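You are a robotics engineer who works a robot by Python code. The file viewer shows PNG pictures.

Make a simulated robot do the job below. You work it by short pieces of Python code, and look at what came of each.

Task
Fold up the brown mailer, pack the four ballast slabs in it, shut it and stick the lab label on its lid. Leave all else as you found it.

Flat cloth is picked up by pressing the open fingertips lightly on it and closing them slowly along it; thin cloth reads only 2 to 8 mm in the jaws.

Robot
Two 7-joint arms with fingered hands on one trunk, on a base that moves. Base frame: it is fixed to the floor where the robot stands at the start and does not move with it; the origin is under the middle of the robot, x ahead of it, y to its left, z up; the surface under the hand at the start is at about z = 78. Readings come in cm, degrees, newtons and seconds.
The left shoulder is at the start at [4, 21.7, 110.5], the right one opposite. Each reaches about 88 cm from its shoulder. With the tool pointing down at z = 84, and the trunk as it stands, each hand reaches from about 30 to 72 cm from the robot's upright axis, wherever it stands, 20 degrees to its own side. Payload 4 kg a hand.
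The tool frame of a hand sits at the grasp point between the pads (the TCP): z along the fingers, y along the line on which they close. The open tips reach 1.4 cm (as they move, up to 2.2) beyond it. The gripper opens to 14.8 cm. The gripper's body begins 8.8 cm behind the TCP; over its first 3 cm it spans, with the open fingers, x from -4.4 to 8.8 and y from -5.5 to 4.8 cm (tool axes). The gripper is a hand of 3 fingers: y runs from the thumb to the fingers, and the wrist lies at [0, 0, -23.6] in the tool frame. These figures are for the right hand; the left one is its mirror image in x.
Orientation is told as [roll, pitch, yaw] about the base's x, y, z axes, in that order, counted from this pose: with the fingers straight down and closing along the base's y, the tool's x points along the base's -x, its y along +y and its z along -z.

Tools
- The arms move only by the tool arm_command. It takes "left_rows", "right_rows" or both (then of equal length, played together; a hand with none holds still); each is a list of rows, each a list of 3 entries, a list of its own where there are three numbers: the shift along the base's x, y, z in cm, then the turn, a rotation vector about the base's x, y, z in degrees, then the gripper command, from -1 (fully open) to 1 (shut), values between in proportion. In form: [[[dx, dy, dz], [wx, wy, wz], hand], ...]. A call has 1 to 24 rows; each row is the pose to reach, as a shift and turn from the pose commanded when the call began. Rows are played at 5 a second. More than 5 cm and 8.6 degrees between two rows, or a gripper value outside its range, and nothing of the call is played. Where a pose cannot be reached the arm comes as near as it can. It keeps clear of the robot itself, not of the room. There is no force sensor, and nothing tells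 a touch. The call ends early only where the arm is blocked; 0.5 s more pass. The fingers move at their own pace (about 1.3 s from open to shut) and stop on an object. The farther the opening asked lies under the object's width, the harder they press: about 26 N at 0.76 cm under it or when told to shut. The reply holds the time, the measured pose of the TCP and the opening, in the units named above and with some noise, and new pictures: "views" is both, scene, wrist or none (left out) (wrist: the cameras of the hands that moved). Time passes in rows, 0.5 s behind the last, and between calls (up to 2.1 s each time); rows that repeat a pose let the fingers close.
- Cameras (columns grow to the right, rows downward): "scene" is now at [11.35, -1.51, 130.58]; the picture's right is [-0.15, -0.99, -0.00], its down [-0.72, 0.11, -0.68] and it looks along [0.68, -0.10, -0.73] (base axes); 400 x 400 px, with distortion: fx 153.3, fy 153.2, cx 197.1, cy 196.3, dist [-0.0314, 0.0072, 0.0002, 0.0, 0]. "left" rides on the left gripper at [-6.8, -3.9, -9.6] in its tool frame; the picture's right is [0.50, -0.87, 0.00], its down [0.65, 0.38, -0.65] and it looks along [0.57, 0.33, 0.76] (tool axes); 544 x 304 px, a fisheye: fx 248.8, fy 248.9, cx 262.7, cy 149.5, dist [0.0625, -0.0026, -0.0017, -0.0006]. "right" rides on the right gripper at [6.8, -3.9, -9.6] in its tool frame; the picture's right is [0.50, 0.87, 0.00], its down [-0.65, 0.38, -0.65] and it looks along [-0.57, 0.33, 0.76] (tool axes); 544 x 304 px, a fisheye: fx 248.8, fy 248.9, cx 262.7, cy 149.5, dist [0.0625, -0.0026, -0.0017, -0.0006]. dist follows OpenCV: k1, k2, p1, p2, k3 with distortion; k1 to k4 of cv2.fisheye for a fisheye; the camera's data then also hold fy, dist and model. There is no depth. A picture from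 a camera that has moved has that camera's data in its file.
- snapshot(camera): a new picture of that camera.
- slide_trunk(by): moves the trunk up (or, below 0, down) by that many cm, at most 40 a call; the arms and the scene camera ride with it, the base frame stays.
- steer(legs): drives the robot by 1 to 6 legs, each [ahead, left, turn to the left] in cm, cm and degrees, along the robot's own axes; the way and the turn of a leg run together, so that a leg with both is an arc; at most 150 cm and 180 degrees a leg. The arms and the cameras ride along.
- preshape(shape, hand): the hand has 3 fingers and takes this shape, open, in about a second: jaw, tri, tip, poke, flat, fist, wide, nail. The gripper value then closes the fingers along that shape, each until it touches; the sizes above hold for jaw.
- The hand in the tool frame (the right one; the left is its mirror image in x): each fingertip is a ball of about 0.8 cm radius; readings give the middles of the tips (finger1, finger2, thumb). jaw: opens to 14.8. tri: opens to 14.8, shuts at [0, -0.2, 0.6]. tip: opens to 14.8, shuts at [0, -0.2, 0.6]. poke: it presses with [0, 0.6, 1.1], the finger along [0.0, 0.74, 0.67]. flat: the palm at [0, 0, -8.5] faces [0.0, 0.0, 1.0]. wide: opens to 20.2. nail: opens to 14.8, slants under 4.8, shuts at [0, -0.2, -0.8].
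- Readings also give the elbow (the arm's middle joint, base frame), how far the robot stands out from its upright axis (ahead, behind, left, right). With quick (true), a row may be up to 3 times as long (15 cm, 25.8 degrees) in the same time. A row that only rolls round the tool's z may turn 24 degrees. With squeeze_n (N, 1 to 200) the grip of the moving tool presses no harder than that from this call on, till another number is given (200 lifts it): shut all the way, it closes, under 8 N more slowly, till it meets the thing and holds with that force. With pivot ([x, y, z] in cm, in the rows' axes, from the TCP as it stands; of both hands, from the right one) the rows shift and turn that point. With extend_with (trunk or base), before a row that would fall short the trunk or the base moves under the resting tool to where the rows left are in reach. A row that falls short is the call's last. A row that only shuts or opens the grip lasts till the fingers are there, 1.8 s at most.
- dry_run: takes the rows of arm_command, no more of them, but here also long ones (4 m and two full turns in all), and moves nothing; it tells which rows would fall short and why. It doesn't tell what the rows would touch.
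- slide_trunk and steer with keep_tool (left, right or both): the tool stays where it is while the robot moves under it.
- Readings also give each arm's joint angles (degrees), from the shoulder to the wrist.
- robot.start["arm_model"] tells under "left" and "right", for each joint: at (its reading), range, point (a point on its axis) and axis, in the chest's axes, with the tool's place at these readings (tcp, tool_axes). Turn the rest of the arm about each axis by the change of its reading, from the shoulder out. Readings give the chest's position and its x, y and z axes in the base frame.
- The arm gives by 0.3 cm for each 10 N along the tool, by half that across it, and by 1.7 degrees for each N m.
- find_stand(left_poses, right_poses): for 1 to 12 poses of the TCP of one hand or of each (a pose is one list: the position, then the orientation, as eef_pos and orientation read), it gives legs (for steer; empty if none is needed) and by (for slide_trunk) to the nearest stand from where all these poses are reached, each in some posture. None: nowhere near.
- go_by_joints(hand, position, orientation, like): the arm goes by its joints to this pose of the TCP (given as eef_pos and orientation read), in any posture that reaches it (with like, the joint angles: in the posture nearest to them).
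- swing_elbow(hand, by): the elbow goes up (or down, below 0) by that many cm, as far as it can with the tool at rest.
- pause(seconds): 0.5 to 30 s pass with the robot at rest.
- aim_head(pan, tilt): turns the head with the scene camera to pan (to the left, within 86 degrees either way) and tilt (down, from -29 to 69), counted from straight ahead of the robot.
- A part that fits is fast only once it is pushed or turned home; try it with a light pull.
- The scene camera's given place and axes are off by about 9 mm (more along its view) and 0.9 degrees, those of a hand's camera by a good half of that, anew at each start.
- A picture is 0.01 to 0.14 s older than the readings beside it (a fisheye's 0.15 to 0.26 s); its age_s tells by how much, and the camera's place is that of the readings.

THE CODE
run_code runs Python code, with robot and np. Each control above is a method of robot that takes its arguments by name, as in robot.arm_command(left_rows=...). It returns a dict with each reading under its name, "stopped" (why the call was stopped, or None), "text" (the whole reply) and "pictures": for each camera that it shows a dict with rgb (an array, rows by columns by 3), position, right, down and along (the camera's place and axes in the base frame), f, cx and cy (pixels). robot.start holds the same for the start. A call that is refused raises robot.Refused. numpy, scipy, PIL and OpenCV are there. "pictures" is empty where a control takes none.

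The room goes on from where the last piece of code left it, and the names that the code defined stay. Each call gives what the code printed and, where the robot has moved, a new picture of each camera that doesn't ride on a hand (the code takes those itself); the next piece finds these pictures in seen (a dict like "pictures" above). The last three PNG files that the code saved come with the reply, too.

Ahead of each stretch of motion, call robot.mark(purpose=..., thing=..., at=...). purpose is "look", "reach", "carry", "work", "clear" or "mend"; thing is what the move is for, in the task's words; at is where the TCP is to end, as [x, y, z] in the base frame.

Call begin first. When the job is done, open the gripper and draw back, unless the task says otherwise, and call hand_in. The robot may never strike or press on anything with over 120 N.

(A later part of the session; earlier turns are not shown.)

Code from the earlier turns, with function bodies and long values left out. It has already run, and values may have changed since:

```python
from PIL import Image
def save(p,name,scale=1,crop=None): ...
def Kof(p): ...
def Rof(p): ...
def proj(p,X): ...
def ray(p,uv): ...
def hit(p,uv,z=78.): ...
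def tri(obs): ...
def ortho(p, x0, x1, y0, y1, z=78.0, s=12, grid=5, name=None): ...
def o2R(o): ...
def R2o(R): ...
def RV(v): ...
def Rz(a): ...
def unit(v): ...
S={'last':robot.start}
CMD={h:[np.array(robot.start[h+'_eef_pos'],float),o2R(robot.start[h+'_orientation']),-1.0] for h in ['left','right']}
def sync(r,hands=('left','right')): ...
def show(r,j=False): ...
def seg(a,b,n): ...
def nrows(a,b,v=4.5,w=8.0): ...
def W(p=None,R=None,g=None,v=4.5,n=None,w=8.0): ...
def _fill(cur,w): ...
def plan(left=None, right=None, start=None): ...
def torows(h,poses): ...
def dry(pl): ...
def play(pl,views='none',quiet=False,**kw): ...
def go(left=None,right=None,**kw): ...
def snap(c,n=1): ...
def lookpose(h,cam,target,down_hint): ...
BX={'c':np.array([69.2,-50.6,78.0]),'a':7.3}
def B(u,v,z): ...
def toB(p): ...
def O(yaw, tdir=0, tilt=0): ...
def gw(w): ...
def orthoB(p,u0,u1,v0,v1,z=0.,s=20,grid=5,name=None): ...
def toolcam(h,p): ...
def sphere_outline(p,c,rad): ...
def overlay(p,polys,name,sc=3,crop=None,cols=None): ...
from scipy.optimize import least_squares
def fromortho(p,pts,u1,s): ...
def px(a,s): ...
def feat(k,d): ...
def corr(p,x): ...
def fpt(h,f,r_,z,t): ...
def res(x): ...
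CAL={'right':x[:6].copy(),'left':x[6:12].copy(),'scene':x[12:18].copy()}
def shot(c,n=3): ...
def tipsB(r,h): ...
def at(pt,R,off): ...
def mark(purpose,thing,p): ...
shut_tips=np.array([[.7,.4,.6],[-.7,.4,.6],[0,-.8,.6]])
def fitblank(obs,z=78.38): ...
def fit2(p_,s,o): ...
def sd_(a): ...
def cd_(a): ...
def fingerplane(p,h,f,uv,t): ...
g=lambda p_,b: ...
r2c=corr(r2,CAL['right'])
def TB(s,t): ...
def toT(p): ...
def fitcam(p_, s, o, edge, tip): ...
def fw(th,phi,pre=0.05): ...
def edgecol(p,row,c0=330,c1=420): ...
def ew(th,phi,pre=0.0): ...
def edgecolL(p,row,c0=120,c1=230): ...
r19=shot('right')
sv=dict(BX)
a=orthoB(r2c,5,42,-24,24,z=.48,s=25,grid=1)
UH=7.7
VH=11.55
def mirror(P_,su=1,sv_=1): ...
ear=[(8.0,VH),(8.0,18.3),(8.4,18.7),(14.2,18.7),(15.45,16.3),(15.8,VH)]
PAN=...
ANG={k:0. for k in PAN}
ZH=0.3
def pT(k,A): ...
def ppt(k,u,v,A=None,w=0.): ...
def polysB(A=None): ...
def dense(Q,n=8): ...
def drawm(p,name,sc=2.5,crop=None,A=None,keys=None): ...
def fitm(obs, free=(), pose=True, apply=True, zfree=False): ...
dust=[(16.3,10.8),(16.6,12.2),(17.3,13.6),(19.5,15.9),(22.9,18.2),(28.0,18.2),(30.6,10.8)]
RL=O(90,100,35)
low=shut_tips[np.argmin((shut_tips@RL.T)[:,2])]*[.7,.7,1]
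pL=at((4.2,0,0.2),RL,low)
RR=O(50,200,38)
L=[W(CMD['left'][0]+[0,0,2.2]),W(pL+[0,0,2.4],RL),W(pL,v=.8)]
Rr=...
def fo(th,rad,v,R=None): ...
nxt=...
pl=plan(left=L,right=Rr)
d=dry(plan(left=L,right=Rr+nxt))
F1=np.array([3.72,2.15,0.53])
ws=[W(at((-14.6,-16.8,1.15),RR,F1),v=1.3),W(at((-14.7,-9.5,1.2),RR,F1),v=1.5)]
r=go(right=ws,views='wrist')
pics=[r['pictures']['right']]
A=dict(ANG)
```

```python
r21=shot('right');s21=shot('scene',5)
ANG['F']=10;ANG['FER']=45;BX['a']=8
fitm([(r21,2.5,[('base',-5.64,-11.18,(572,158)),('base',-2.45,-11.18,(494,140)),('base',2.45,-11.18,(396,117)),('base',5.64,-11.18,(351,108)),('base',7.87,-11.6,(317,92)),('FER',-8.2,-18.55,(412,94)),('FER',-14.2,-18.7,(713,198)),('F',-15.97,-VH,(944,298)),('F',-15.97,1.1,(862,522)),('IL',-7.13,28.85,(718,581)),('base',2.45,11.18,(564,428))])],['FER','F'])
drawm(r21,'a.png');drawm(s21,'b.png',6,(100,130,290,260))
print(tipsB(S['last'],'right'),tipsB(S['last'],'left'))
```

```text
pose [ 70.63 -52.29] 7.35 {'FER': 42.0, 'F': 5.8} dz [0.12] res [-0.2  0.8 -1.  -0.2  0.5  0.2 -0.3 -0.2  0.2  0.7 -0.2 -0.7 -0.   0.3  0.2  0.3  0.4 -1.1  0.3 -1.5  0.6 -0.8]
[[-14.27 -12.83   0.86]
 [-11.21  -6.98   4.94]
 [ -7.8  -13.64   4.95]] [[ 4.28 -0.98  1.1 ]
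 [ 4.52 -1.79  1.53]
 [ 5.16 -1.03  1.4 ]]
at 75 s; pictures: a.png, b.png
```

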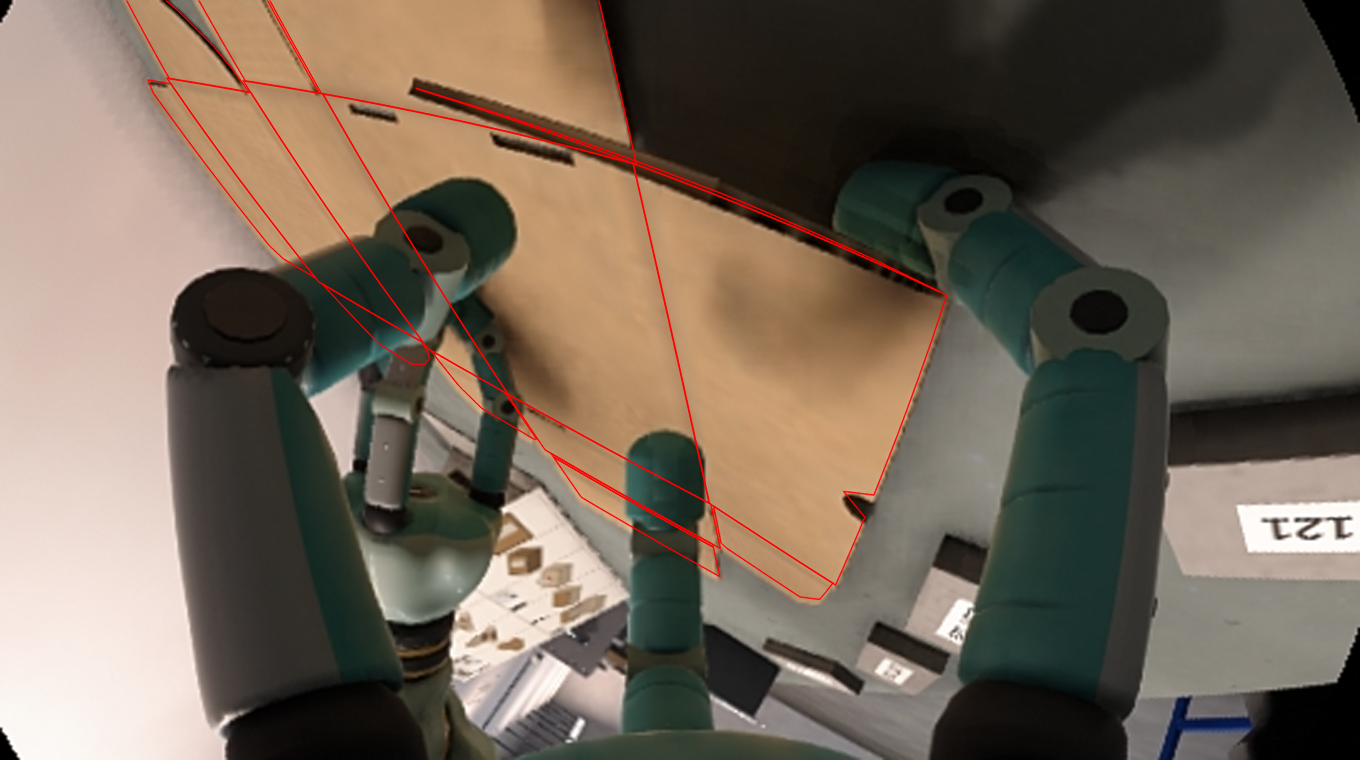

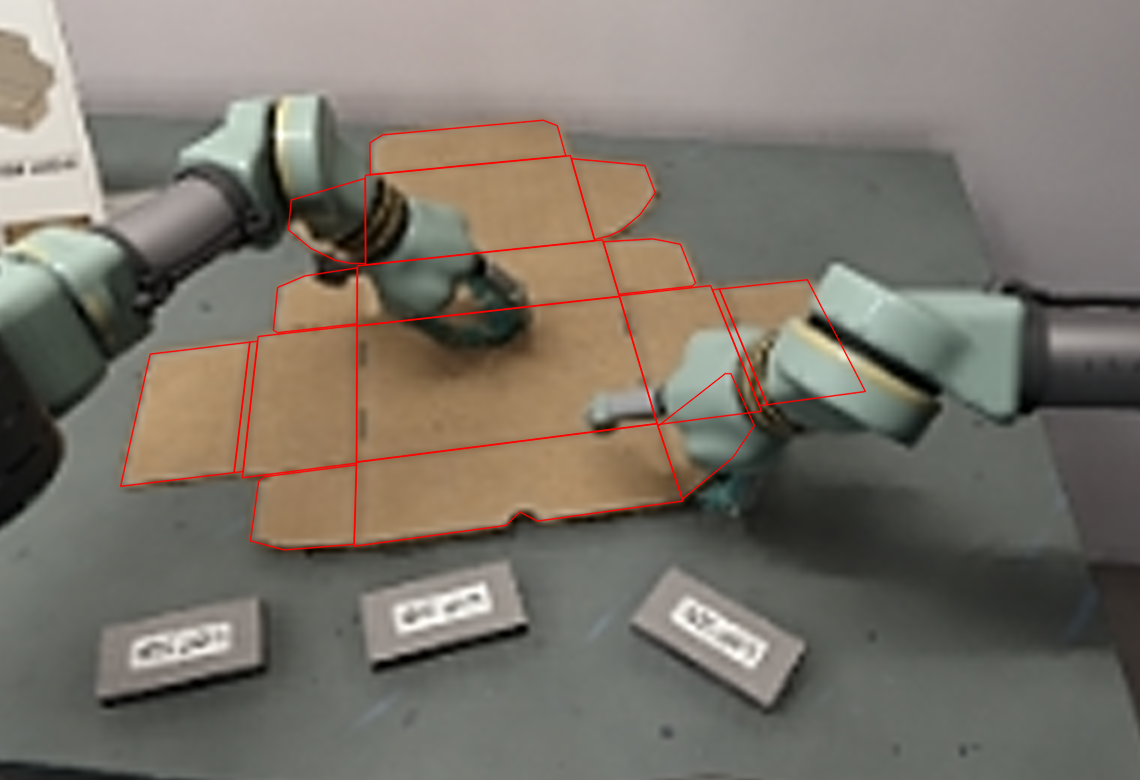

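```python
def fa(th,rad,d,v,R=None):
    R=RR if R is None else R
    return W(at((-7.7-rad*cd_(th)-d*sd_(th),v,0.3+rad*sd_(th)-d*cd_(th)),R,F1),R)
print(toB(CMD['right'][0]+CMD['right'][1]@F1))
ws=[fa(t,6.3,0.1,-12.45) for t in (11,17,25,35,45,55,65,75)]
r=go(left=[W(CMD['left'][0]+[0,0,-.7])],right=ws,views='wrist');print(tipsB(r,'right'),r['right_fingertips'],tipsB(r,'left'))
r22=shot('right');s22=shot('scene',5)
ANG['F']=72;drawm(r22,'a.png');drawm(s22,'b.png',6,(100,130,290,260))
```

```text
[-13.95 -12.13   1.2 ]
t 77.7 stopped None
  left [ 75.17 -52.65  79.72] [-7.5, 34.7, 100.5] w 0.0 err [0.28 0.01 1.42] 0.6 ('J', [76.4, 7.2, -81.5, 41.1, -97.2, 67.8, 13.5], 'elb', [43.9, -29.77, 102.72])
  right [ 65.2  -64.41  87.2 ] [-20.8, -31.9, 69.1] w 7.02 err [-0.25 -0.23 -0.22] 0.7 ('J', [82.4, 44.1, -88.8, 113.7, -144.5, 72.8, 89.4], 'elb', [43.27, -98.16, 107.17])
[[ -9.79 -12.74   6.22]
 [ -6.87  -7.08  10.02]
 [ -3.47 -13.75  10.02]] [[3.77, 2.13, 0.43], [-3.64, 2.28, 0.52], [-0.02, -4.27, 0.6]] [[ 4.14 -1.    1.27]
 [ 4.56 -1.9   1.57]
 [ 5.2  -1.14  1.44]]
at 78 s; pictures: scene, a.png, b.png
```

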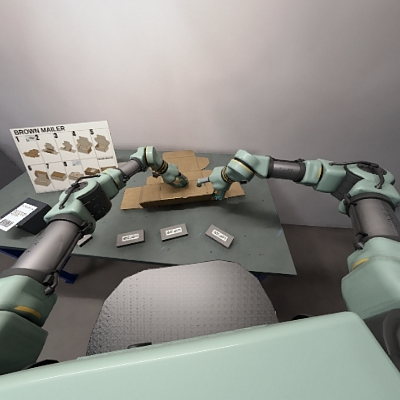

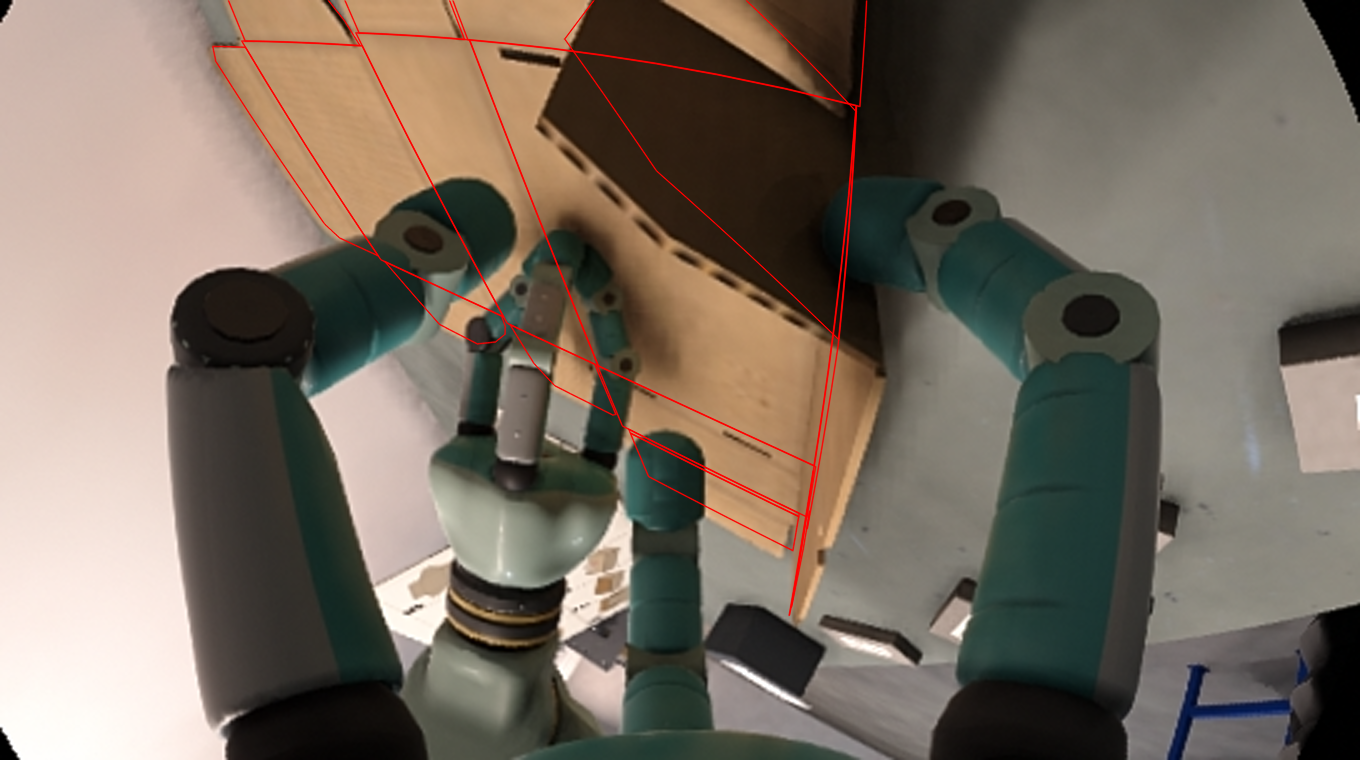

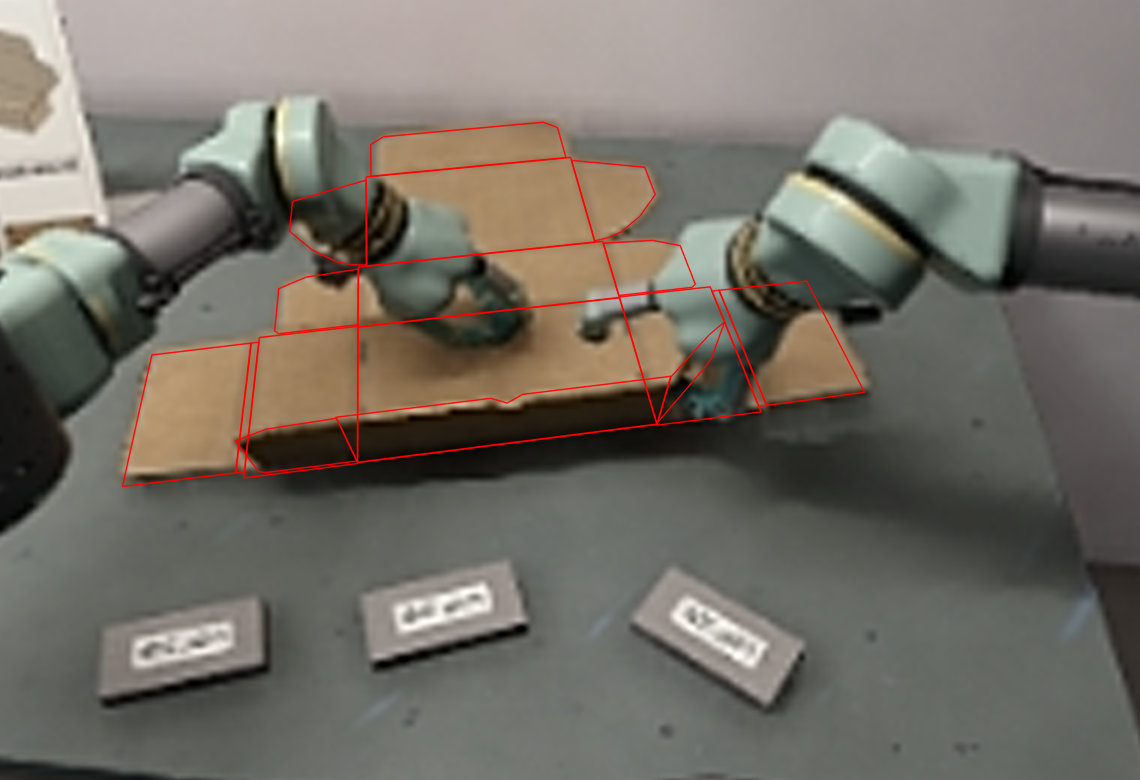

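```python
fitm([(r22,2.5,[('base',5.64,-11.18,(502,53)),('base',2.45,-11.18,(560,63)),('FER',-14.2,-18.7,(541,122)),('FER',-15.45,-16.3,(668,243)),('F',-15.97,-VH,(878,370)),('F',-15.97,0,(820,557)),('FEL',-15.45,16.3,(803,612)),('K',16.1,-10.8,(357,44)),('base',5.64,11.18,(622,381)),('base',-5.64,11.18,(770,457))])],['FER','F'],apply=False)
r=go(right=[fa(t,6.5,0.1,-12.6) for t in (60,45,32,22)],views='none');print(tipsB(r,'right'),r['right_fingertips'],tipsB(r,'left'))
r23=shot('right');s23=shot('scene',5)
ANG['F']=35;ANG['FER']=32;drawm(r23,'a.png');drawm(s23,'b.png',6,(100,130,290,260))
```

```text
pose [ 70.7  -52.37] 6.79 {'FER': 52.8, 'F': 65.6} dz [0.5] res [-1.1  0.6  1.6  0.3  1.2  0.5 -2.6 -2.4  0.5  0.6  1.3 -1.7 -2.7  4.2 -1.8  1.  -2.7 -1.3  2.1 -1.5]
t 79.8 stopped None
  left [ 75.3  -52.54  79.56] [-7.6, 34.7, 100.5] w 0.0 err [0.41 0.12 1.26] 0.7 ('J', [76.3, 7.2, -81.5, 41.2, -97.3, 67.6, 13.5], 'elb', [43.9, -29.77, 102.72])
  right [ 61.25 -65.    83.79] [-21.3, -32.2, 69.4] w 7.04 err [ 0.08 -0.11  0.08] 0.4 ('J', [76.9, 46.8, -89.8, 121.9, -154.2, 74.2, 95.7], 'elb', [41.52, -99.84, 104.71])
[[-13.56 -12.61   2.88]
 [-10.87  -7.16   6.62]
 [ -7.47 -13.83   6.64]] [[3.49, 2.09, 0.52], [-3.64, 2.28, 0.52], [-0.02, -4.27, 0.6]] [[ 4.29 -0.91  1.11]
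 [ 4.71 -1.81  1.41]
 [ 5.34 -1.05  1.28]]
at 80 s; pictures: scene, a.png, b.png
```

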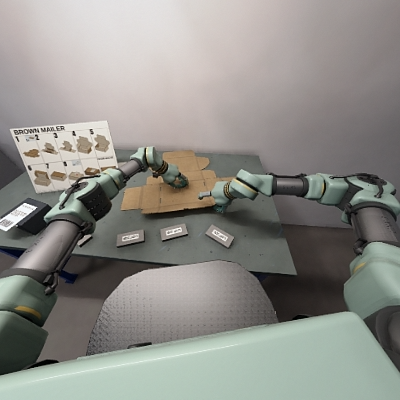

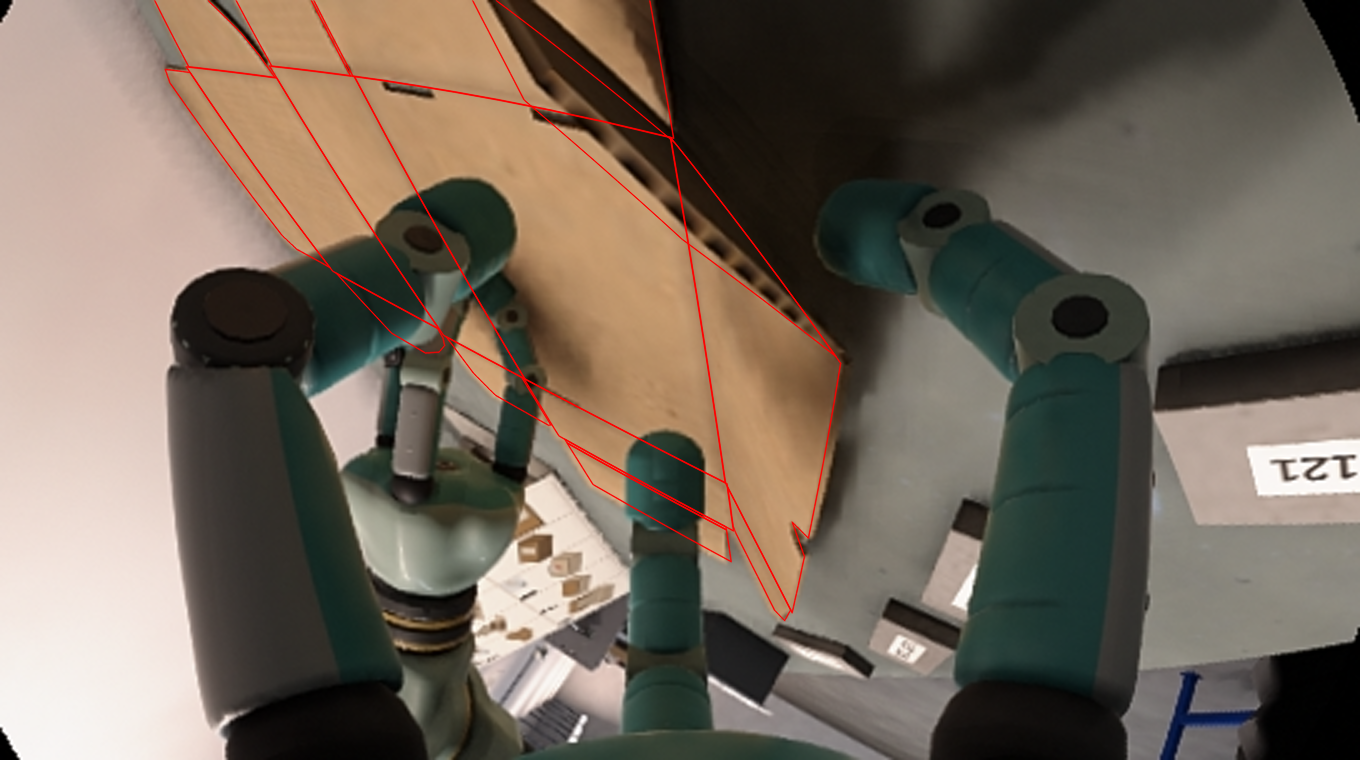

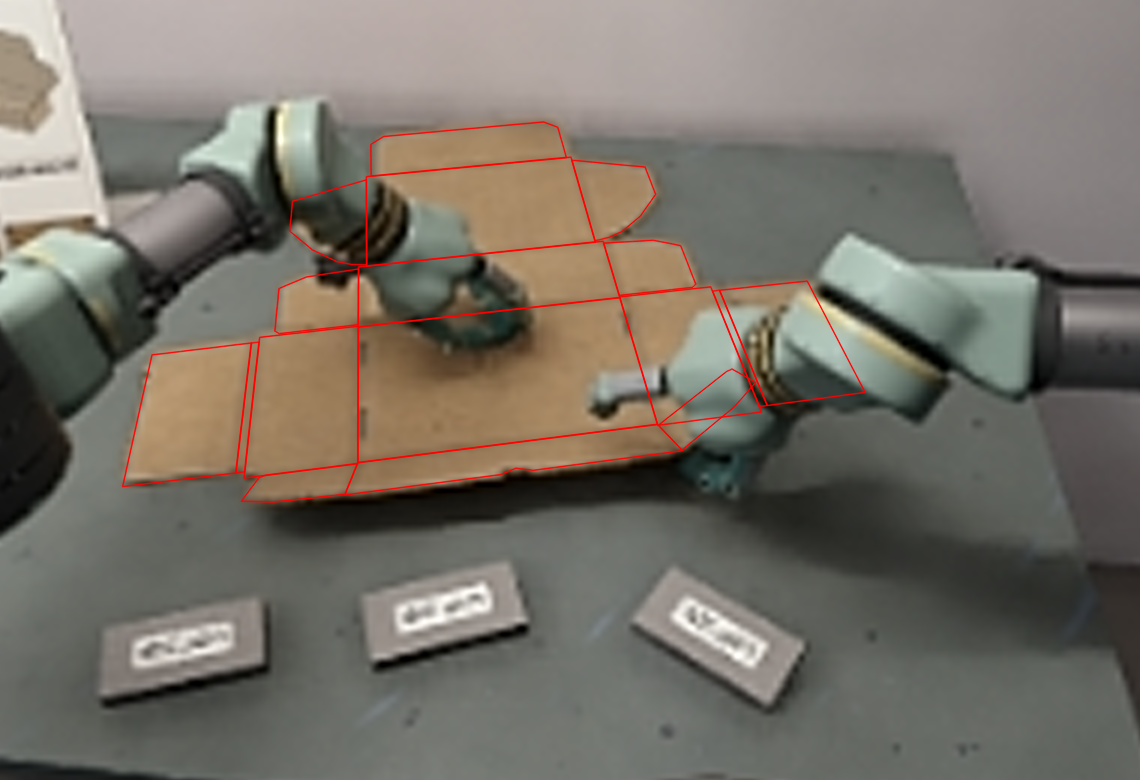

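```python
ANG['FER']=26
ws=[fa(31,6.5,1.05,-8.5)]+[fa(t,6.5,1.0,-8.5) for t in (45,60,75,90,102)]+[W(at((-6.3,-8.5,7.0),RR,F1)),W(at((-5.0,-8.5,6.9),RR,F1))]
mark('work','front wall of the brown mailer',ws[-1]['p'])
r=go(right=ws);print(tipsB(r,'right'),r['right_fingertips'],tipsB(r,'left'))
r24=shot('right');s24=shot('scene',5);l24=shot('left')
ANG['F']=120;drawm(r24,'a.png');drawm(s24,'b.png',6,(100,130,290,260));drawm(l24,'c.png')
```

```text
t 82.0 stopped None
  left [ 75.32 -52.5   79.78] [-8.4, 34.8, 100.1] w 0.0 err [0.43 0.16 1.48] 1.3 ('J', [76.8, 7.3, -81.4, 41.2, -97.3, 67.8, 13.7], 'elb', [43.87, -30.02, 102.48])
  right [ 68.46 -60.    88.35] [-18.6, -30.9, 67.8] w 7.51 err [-0.88 -0.3   0.39] 2.7 ('J', [85.7, 35.1, -88.5, 102.0, -138.2, 73.9, 85.4], 'elb', [46.04, -93.47, 107.78])
[[-7.34 -8.61  6.84]
 [-3.03 -3.13 11.17]
 [ 0.35 -9.8  11.04]] [[4.5, 3.33, 0.35], [-3.64, 2.28, 0.52], [-0.02, -4.27, 0.6]] [[ 4.32 -0.87  1.33]
 [ 4.73 -1.77  1.64]
 [ 5.37 -1.01  1.51]]
at 83 s; pictures: scene, a.png, b.png, c.png
```

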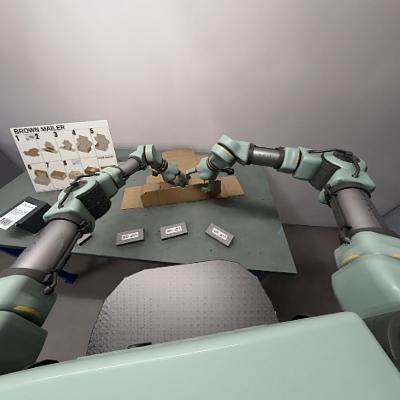

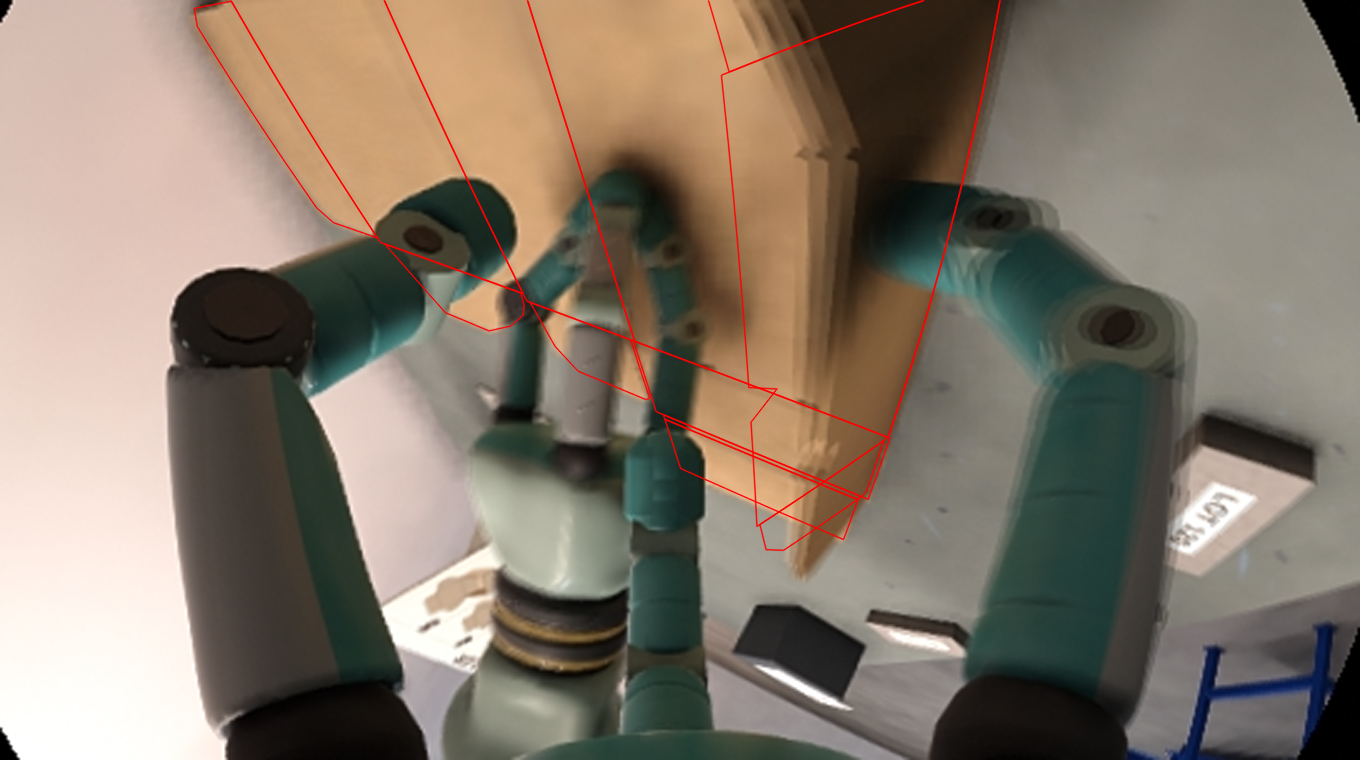

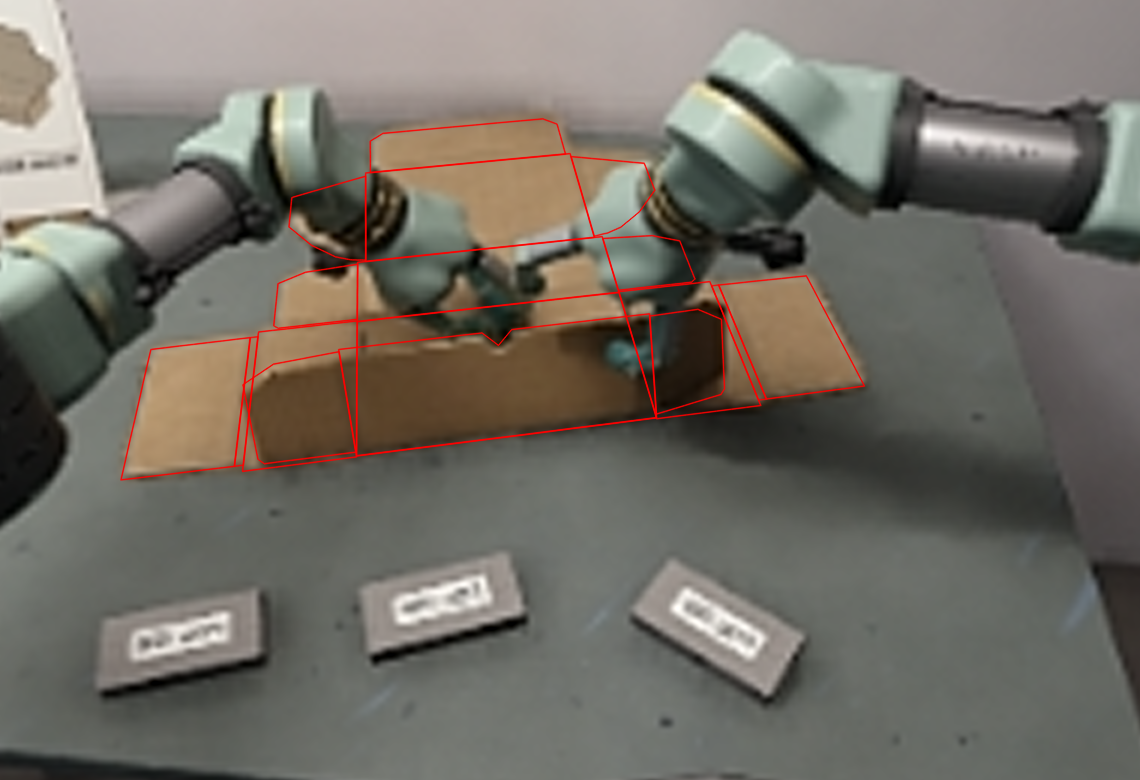

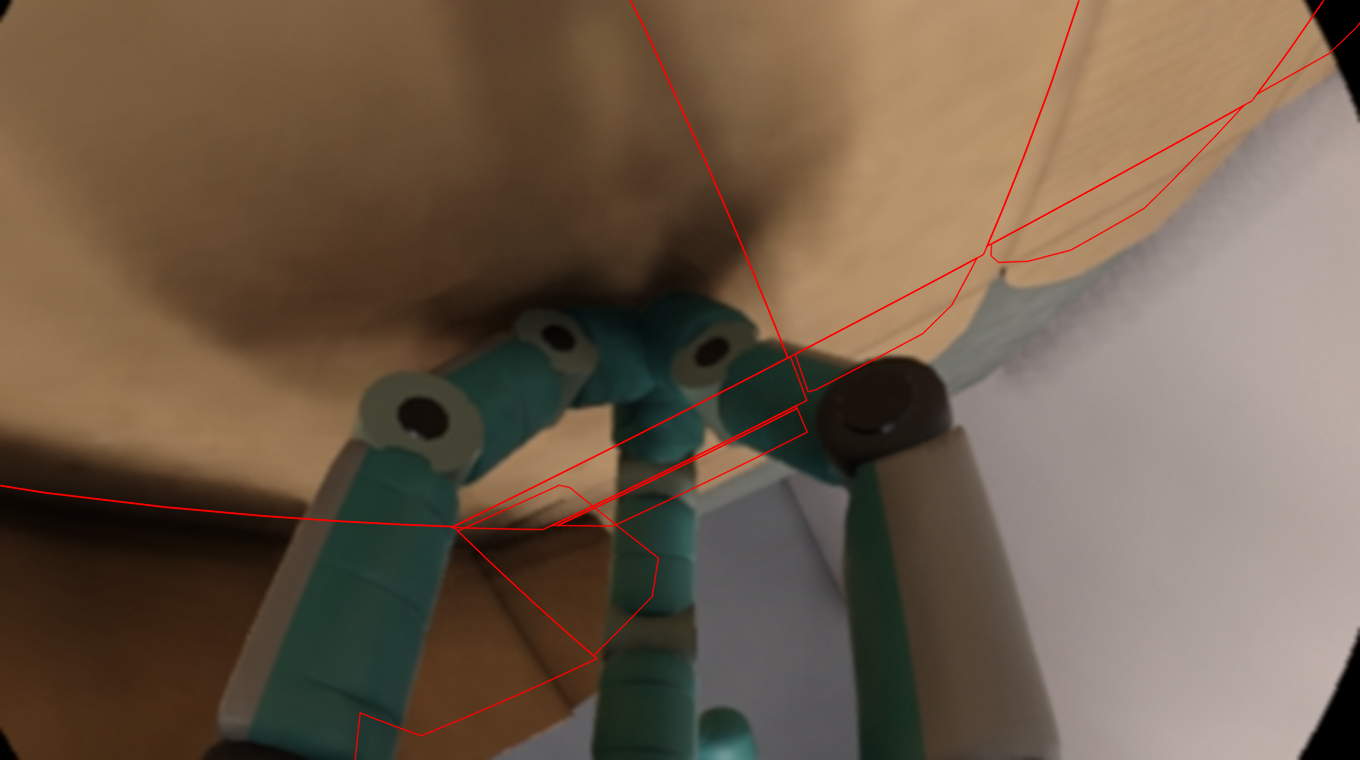

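```python
r24=shot('right',2);s24=shot('scene',5);l24=shot('left',2)
ANG['F']=112;drawm(r24,'a.png');save(s24,'b.png',7,(110,140,280,250));save(l24,'c.png',2.5)
```

```text
at 83 s; pictures: a.png, b.png, c.png
```

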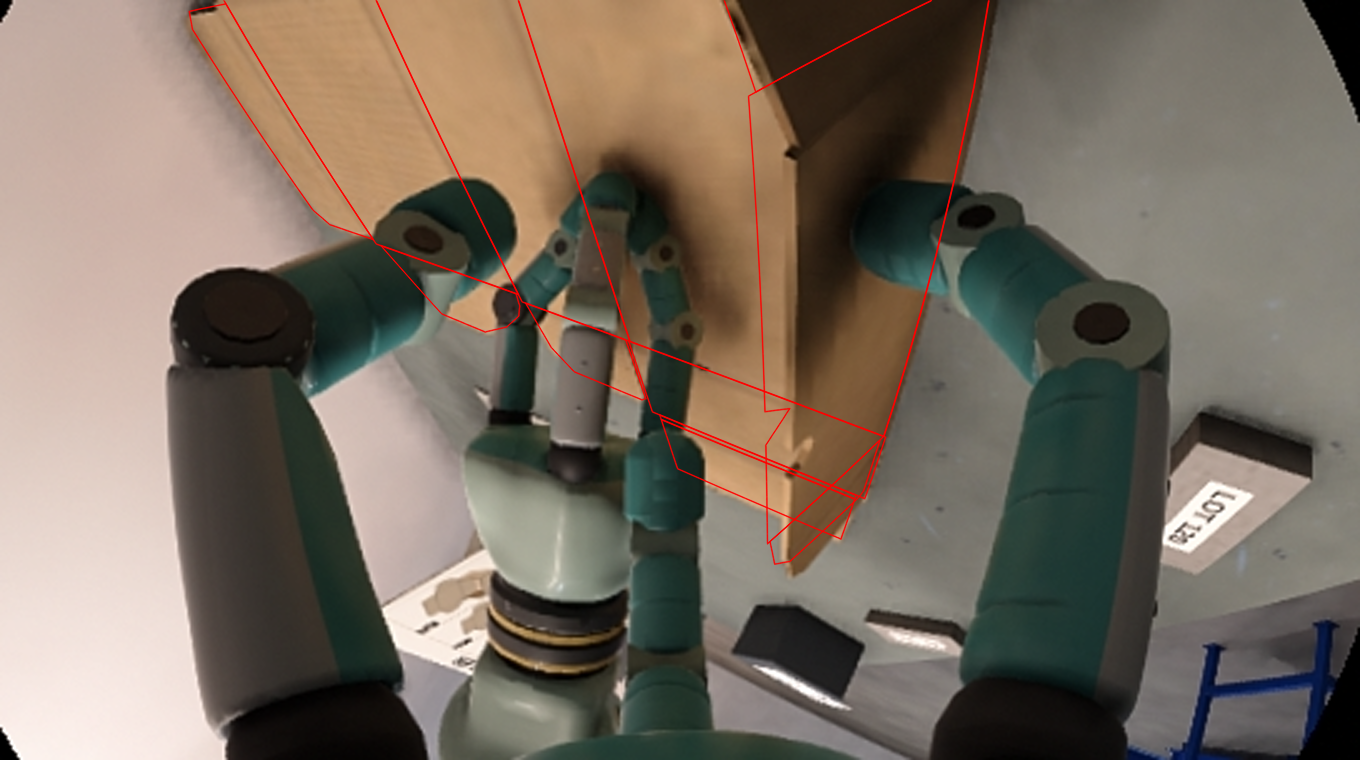

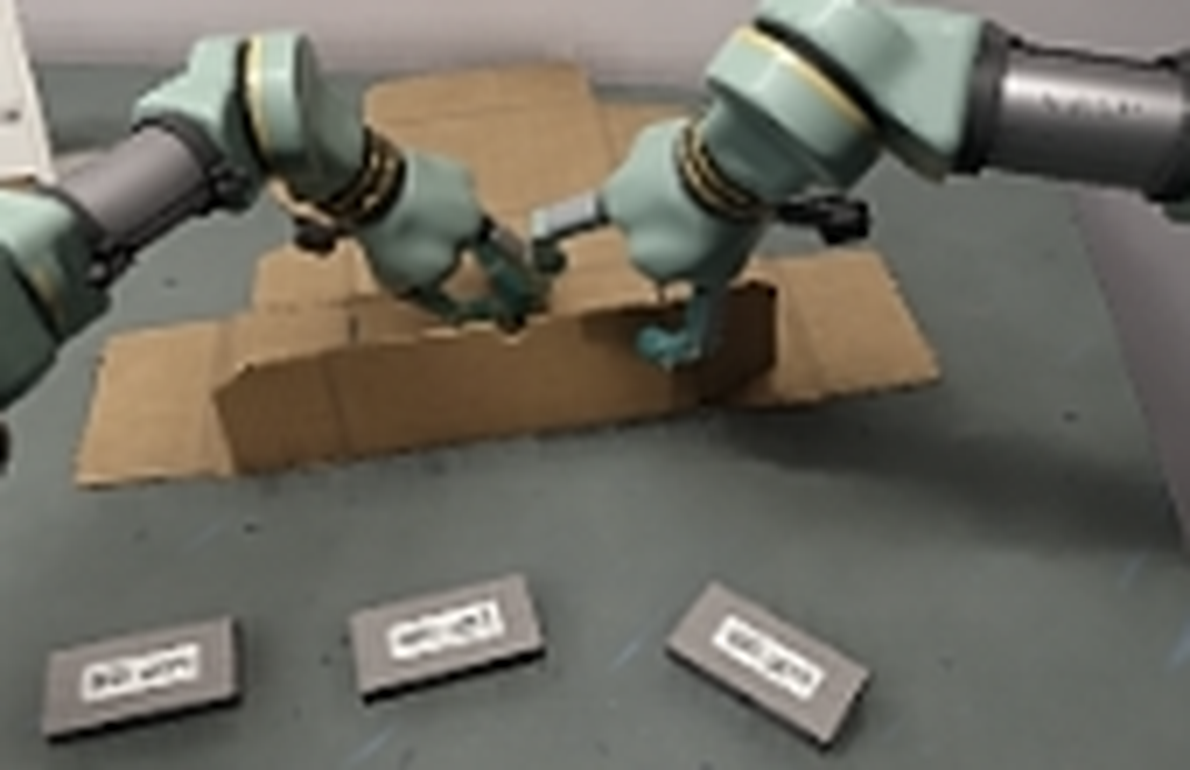

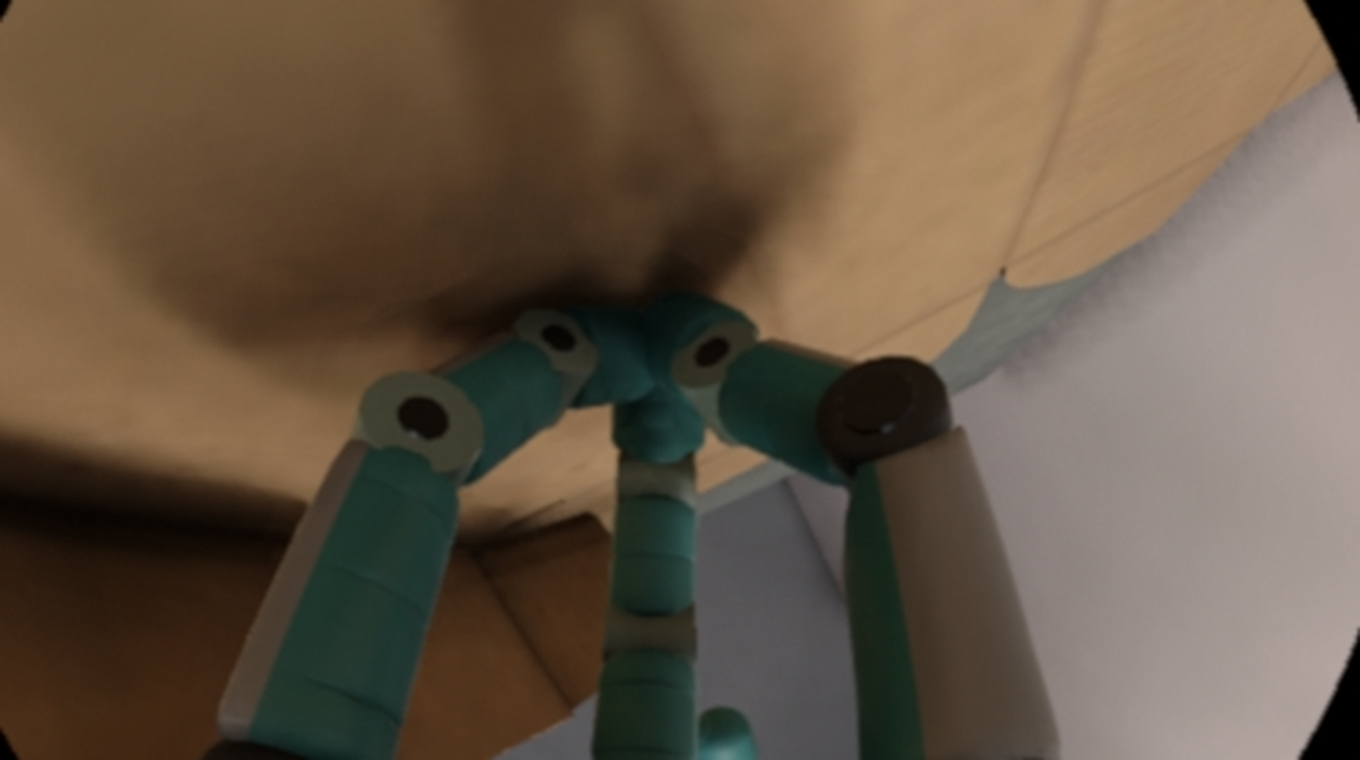

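```python
BX['c']=np.array([70.8,-52.3,78.0]);BX['a']=7.3
Ra=O(15,270,10);Rb=O(-17,270,10)
ws=[fa(97,6.5,1.05,-8.8),fa(94,6.4,1.05,-9,Ra),fa(94,6.4,1.05,-9,Rb),fa(102,6.4,1.0,-9,Rb),fa(110,6.4,.9,-9,Rb),fa(119,6.4,.7,-9,Rb)]
pl=plan(left=[W(CMD['left'][0]+[0,0,.4])],right=ws);d=dry(pl)
if 'every row' in d['text']:
    mark('work','front wall of the brown mailer',ws[-1]['p'])
    r=play(pl);print(tipsB(r,'right'),r['right_fingertips'],tipsB(r,'left'))
    r25=shot('right',1);s25=shot('scene',5);l25=shot('left',2)
    ANG['F']=118;ANG['FER']=0;drawm(r25,'a.png');drawm(s25,'b.png',7,(110,140,280,250));drawm(l25,'c.png')
```

```text
15 rows; every row is in reach
left fingertips at the last pose, as now bent (base frame): [[74.7, -52.9, 78.2], [75.2, -53.7, 78.5], [75.7, -52.8, 78.3]]
right fingertips at the last pose, as now bent (base frame): [[66.6, -61.7, 84.4], [74.1, -63.2, 83.9], [69.4, -68.9, 83.0]]
t 86.7 stopped None
  left [ 75.33 -52.62  79.62] [-7.6, 34.6, 100.4] w 0.0 err [0.44 0.04 0.92] 0.6 ('J', [76.9, 8.0, -81.7, 43.1, -97.7, 67.7, 15.2], 'elb', [43.92, -29.32, 102.31])
  right [ 70.05 -64.92  84.11] [10.2, 3.4, -9.4] w 6.95 err [-0.04 -0.24 -0.1 ] 0.8 ('J', [85.2, 23.7, -84.9, 62.6, -118.5, 101.9, 111.9], 'elb', [48.34, -86.13, 107.37])
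[[ -5.46  -9.22   6.25]
 [  1.8  -11.23   5.79]
 [ -3.6  -16.32   4.99]] [[3.9, 2.12, 0.47], [-3.64, 2.28, 0.52], [0.01, -4.23, 0.38]] [[ 4.14 -0.95  1.17]
 [ 4.56 -1.85  1.47]
 [ 5.2  -1.09  1.34]]
at 87 s; pictures: scene, a.png, b.png, c.png
```

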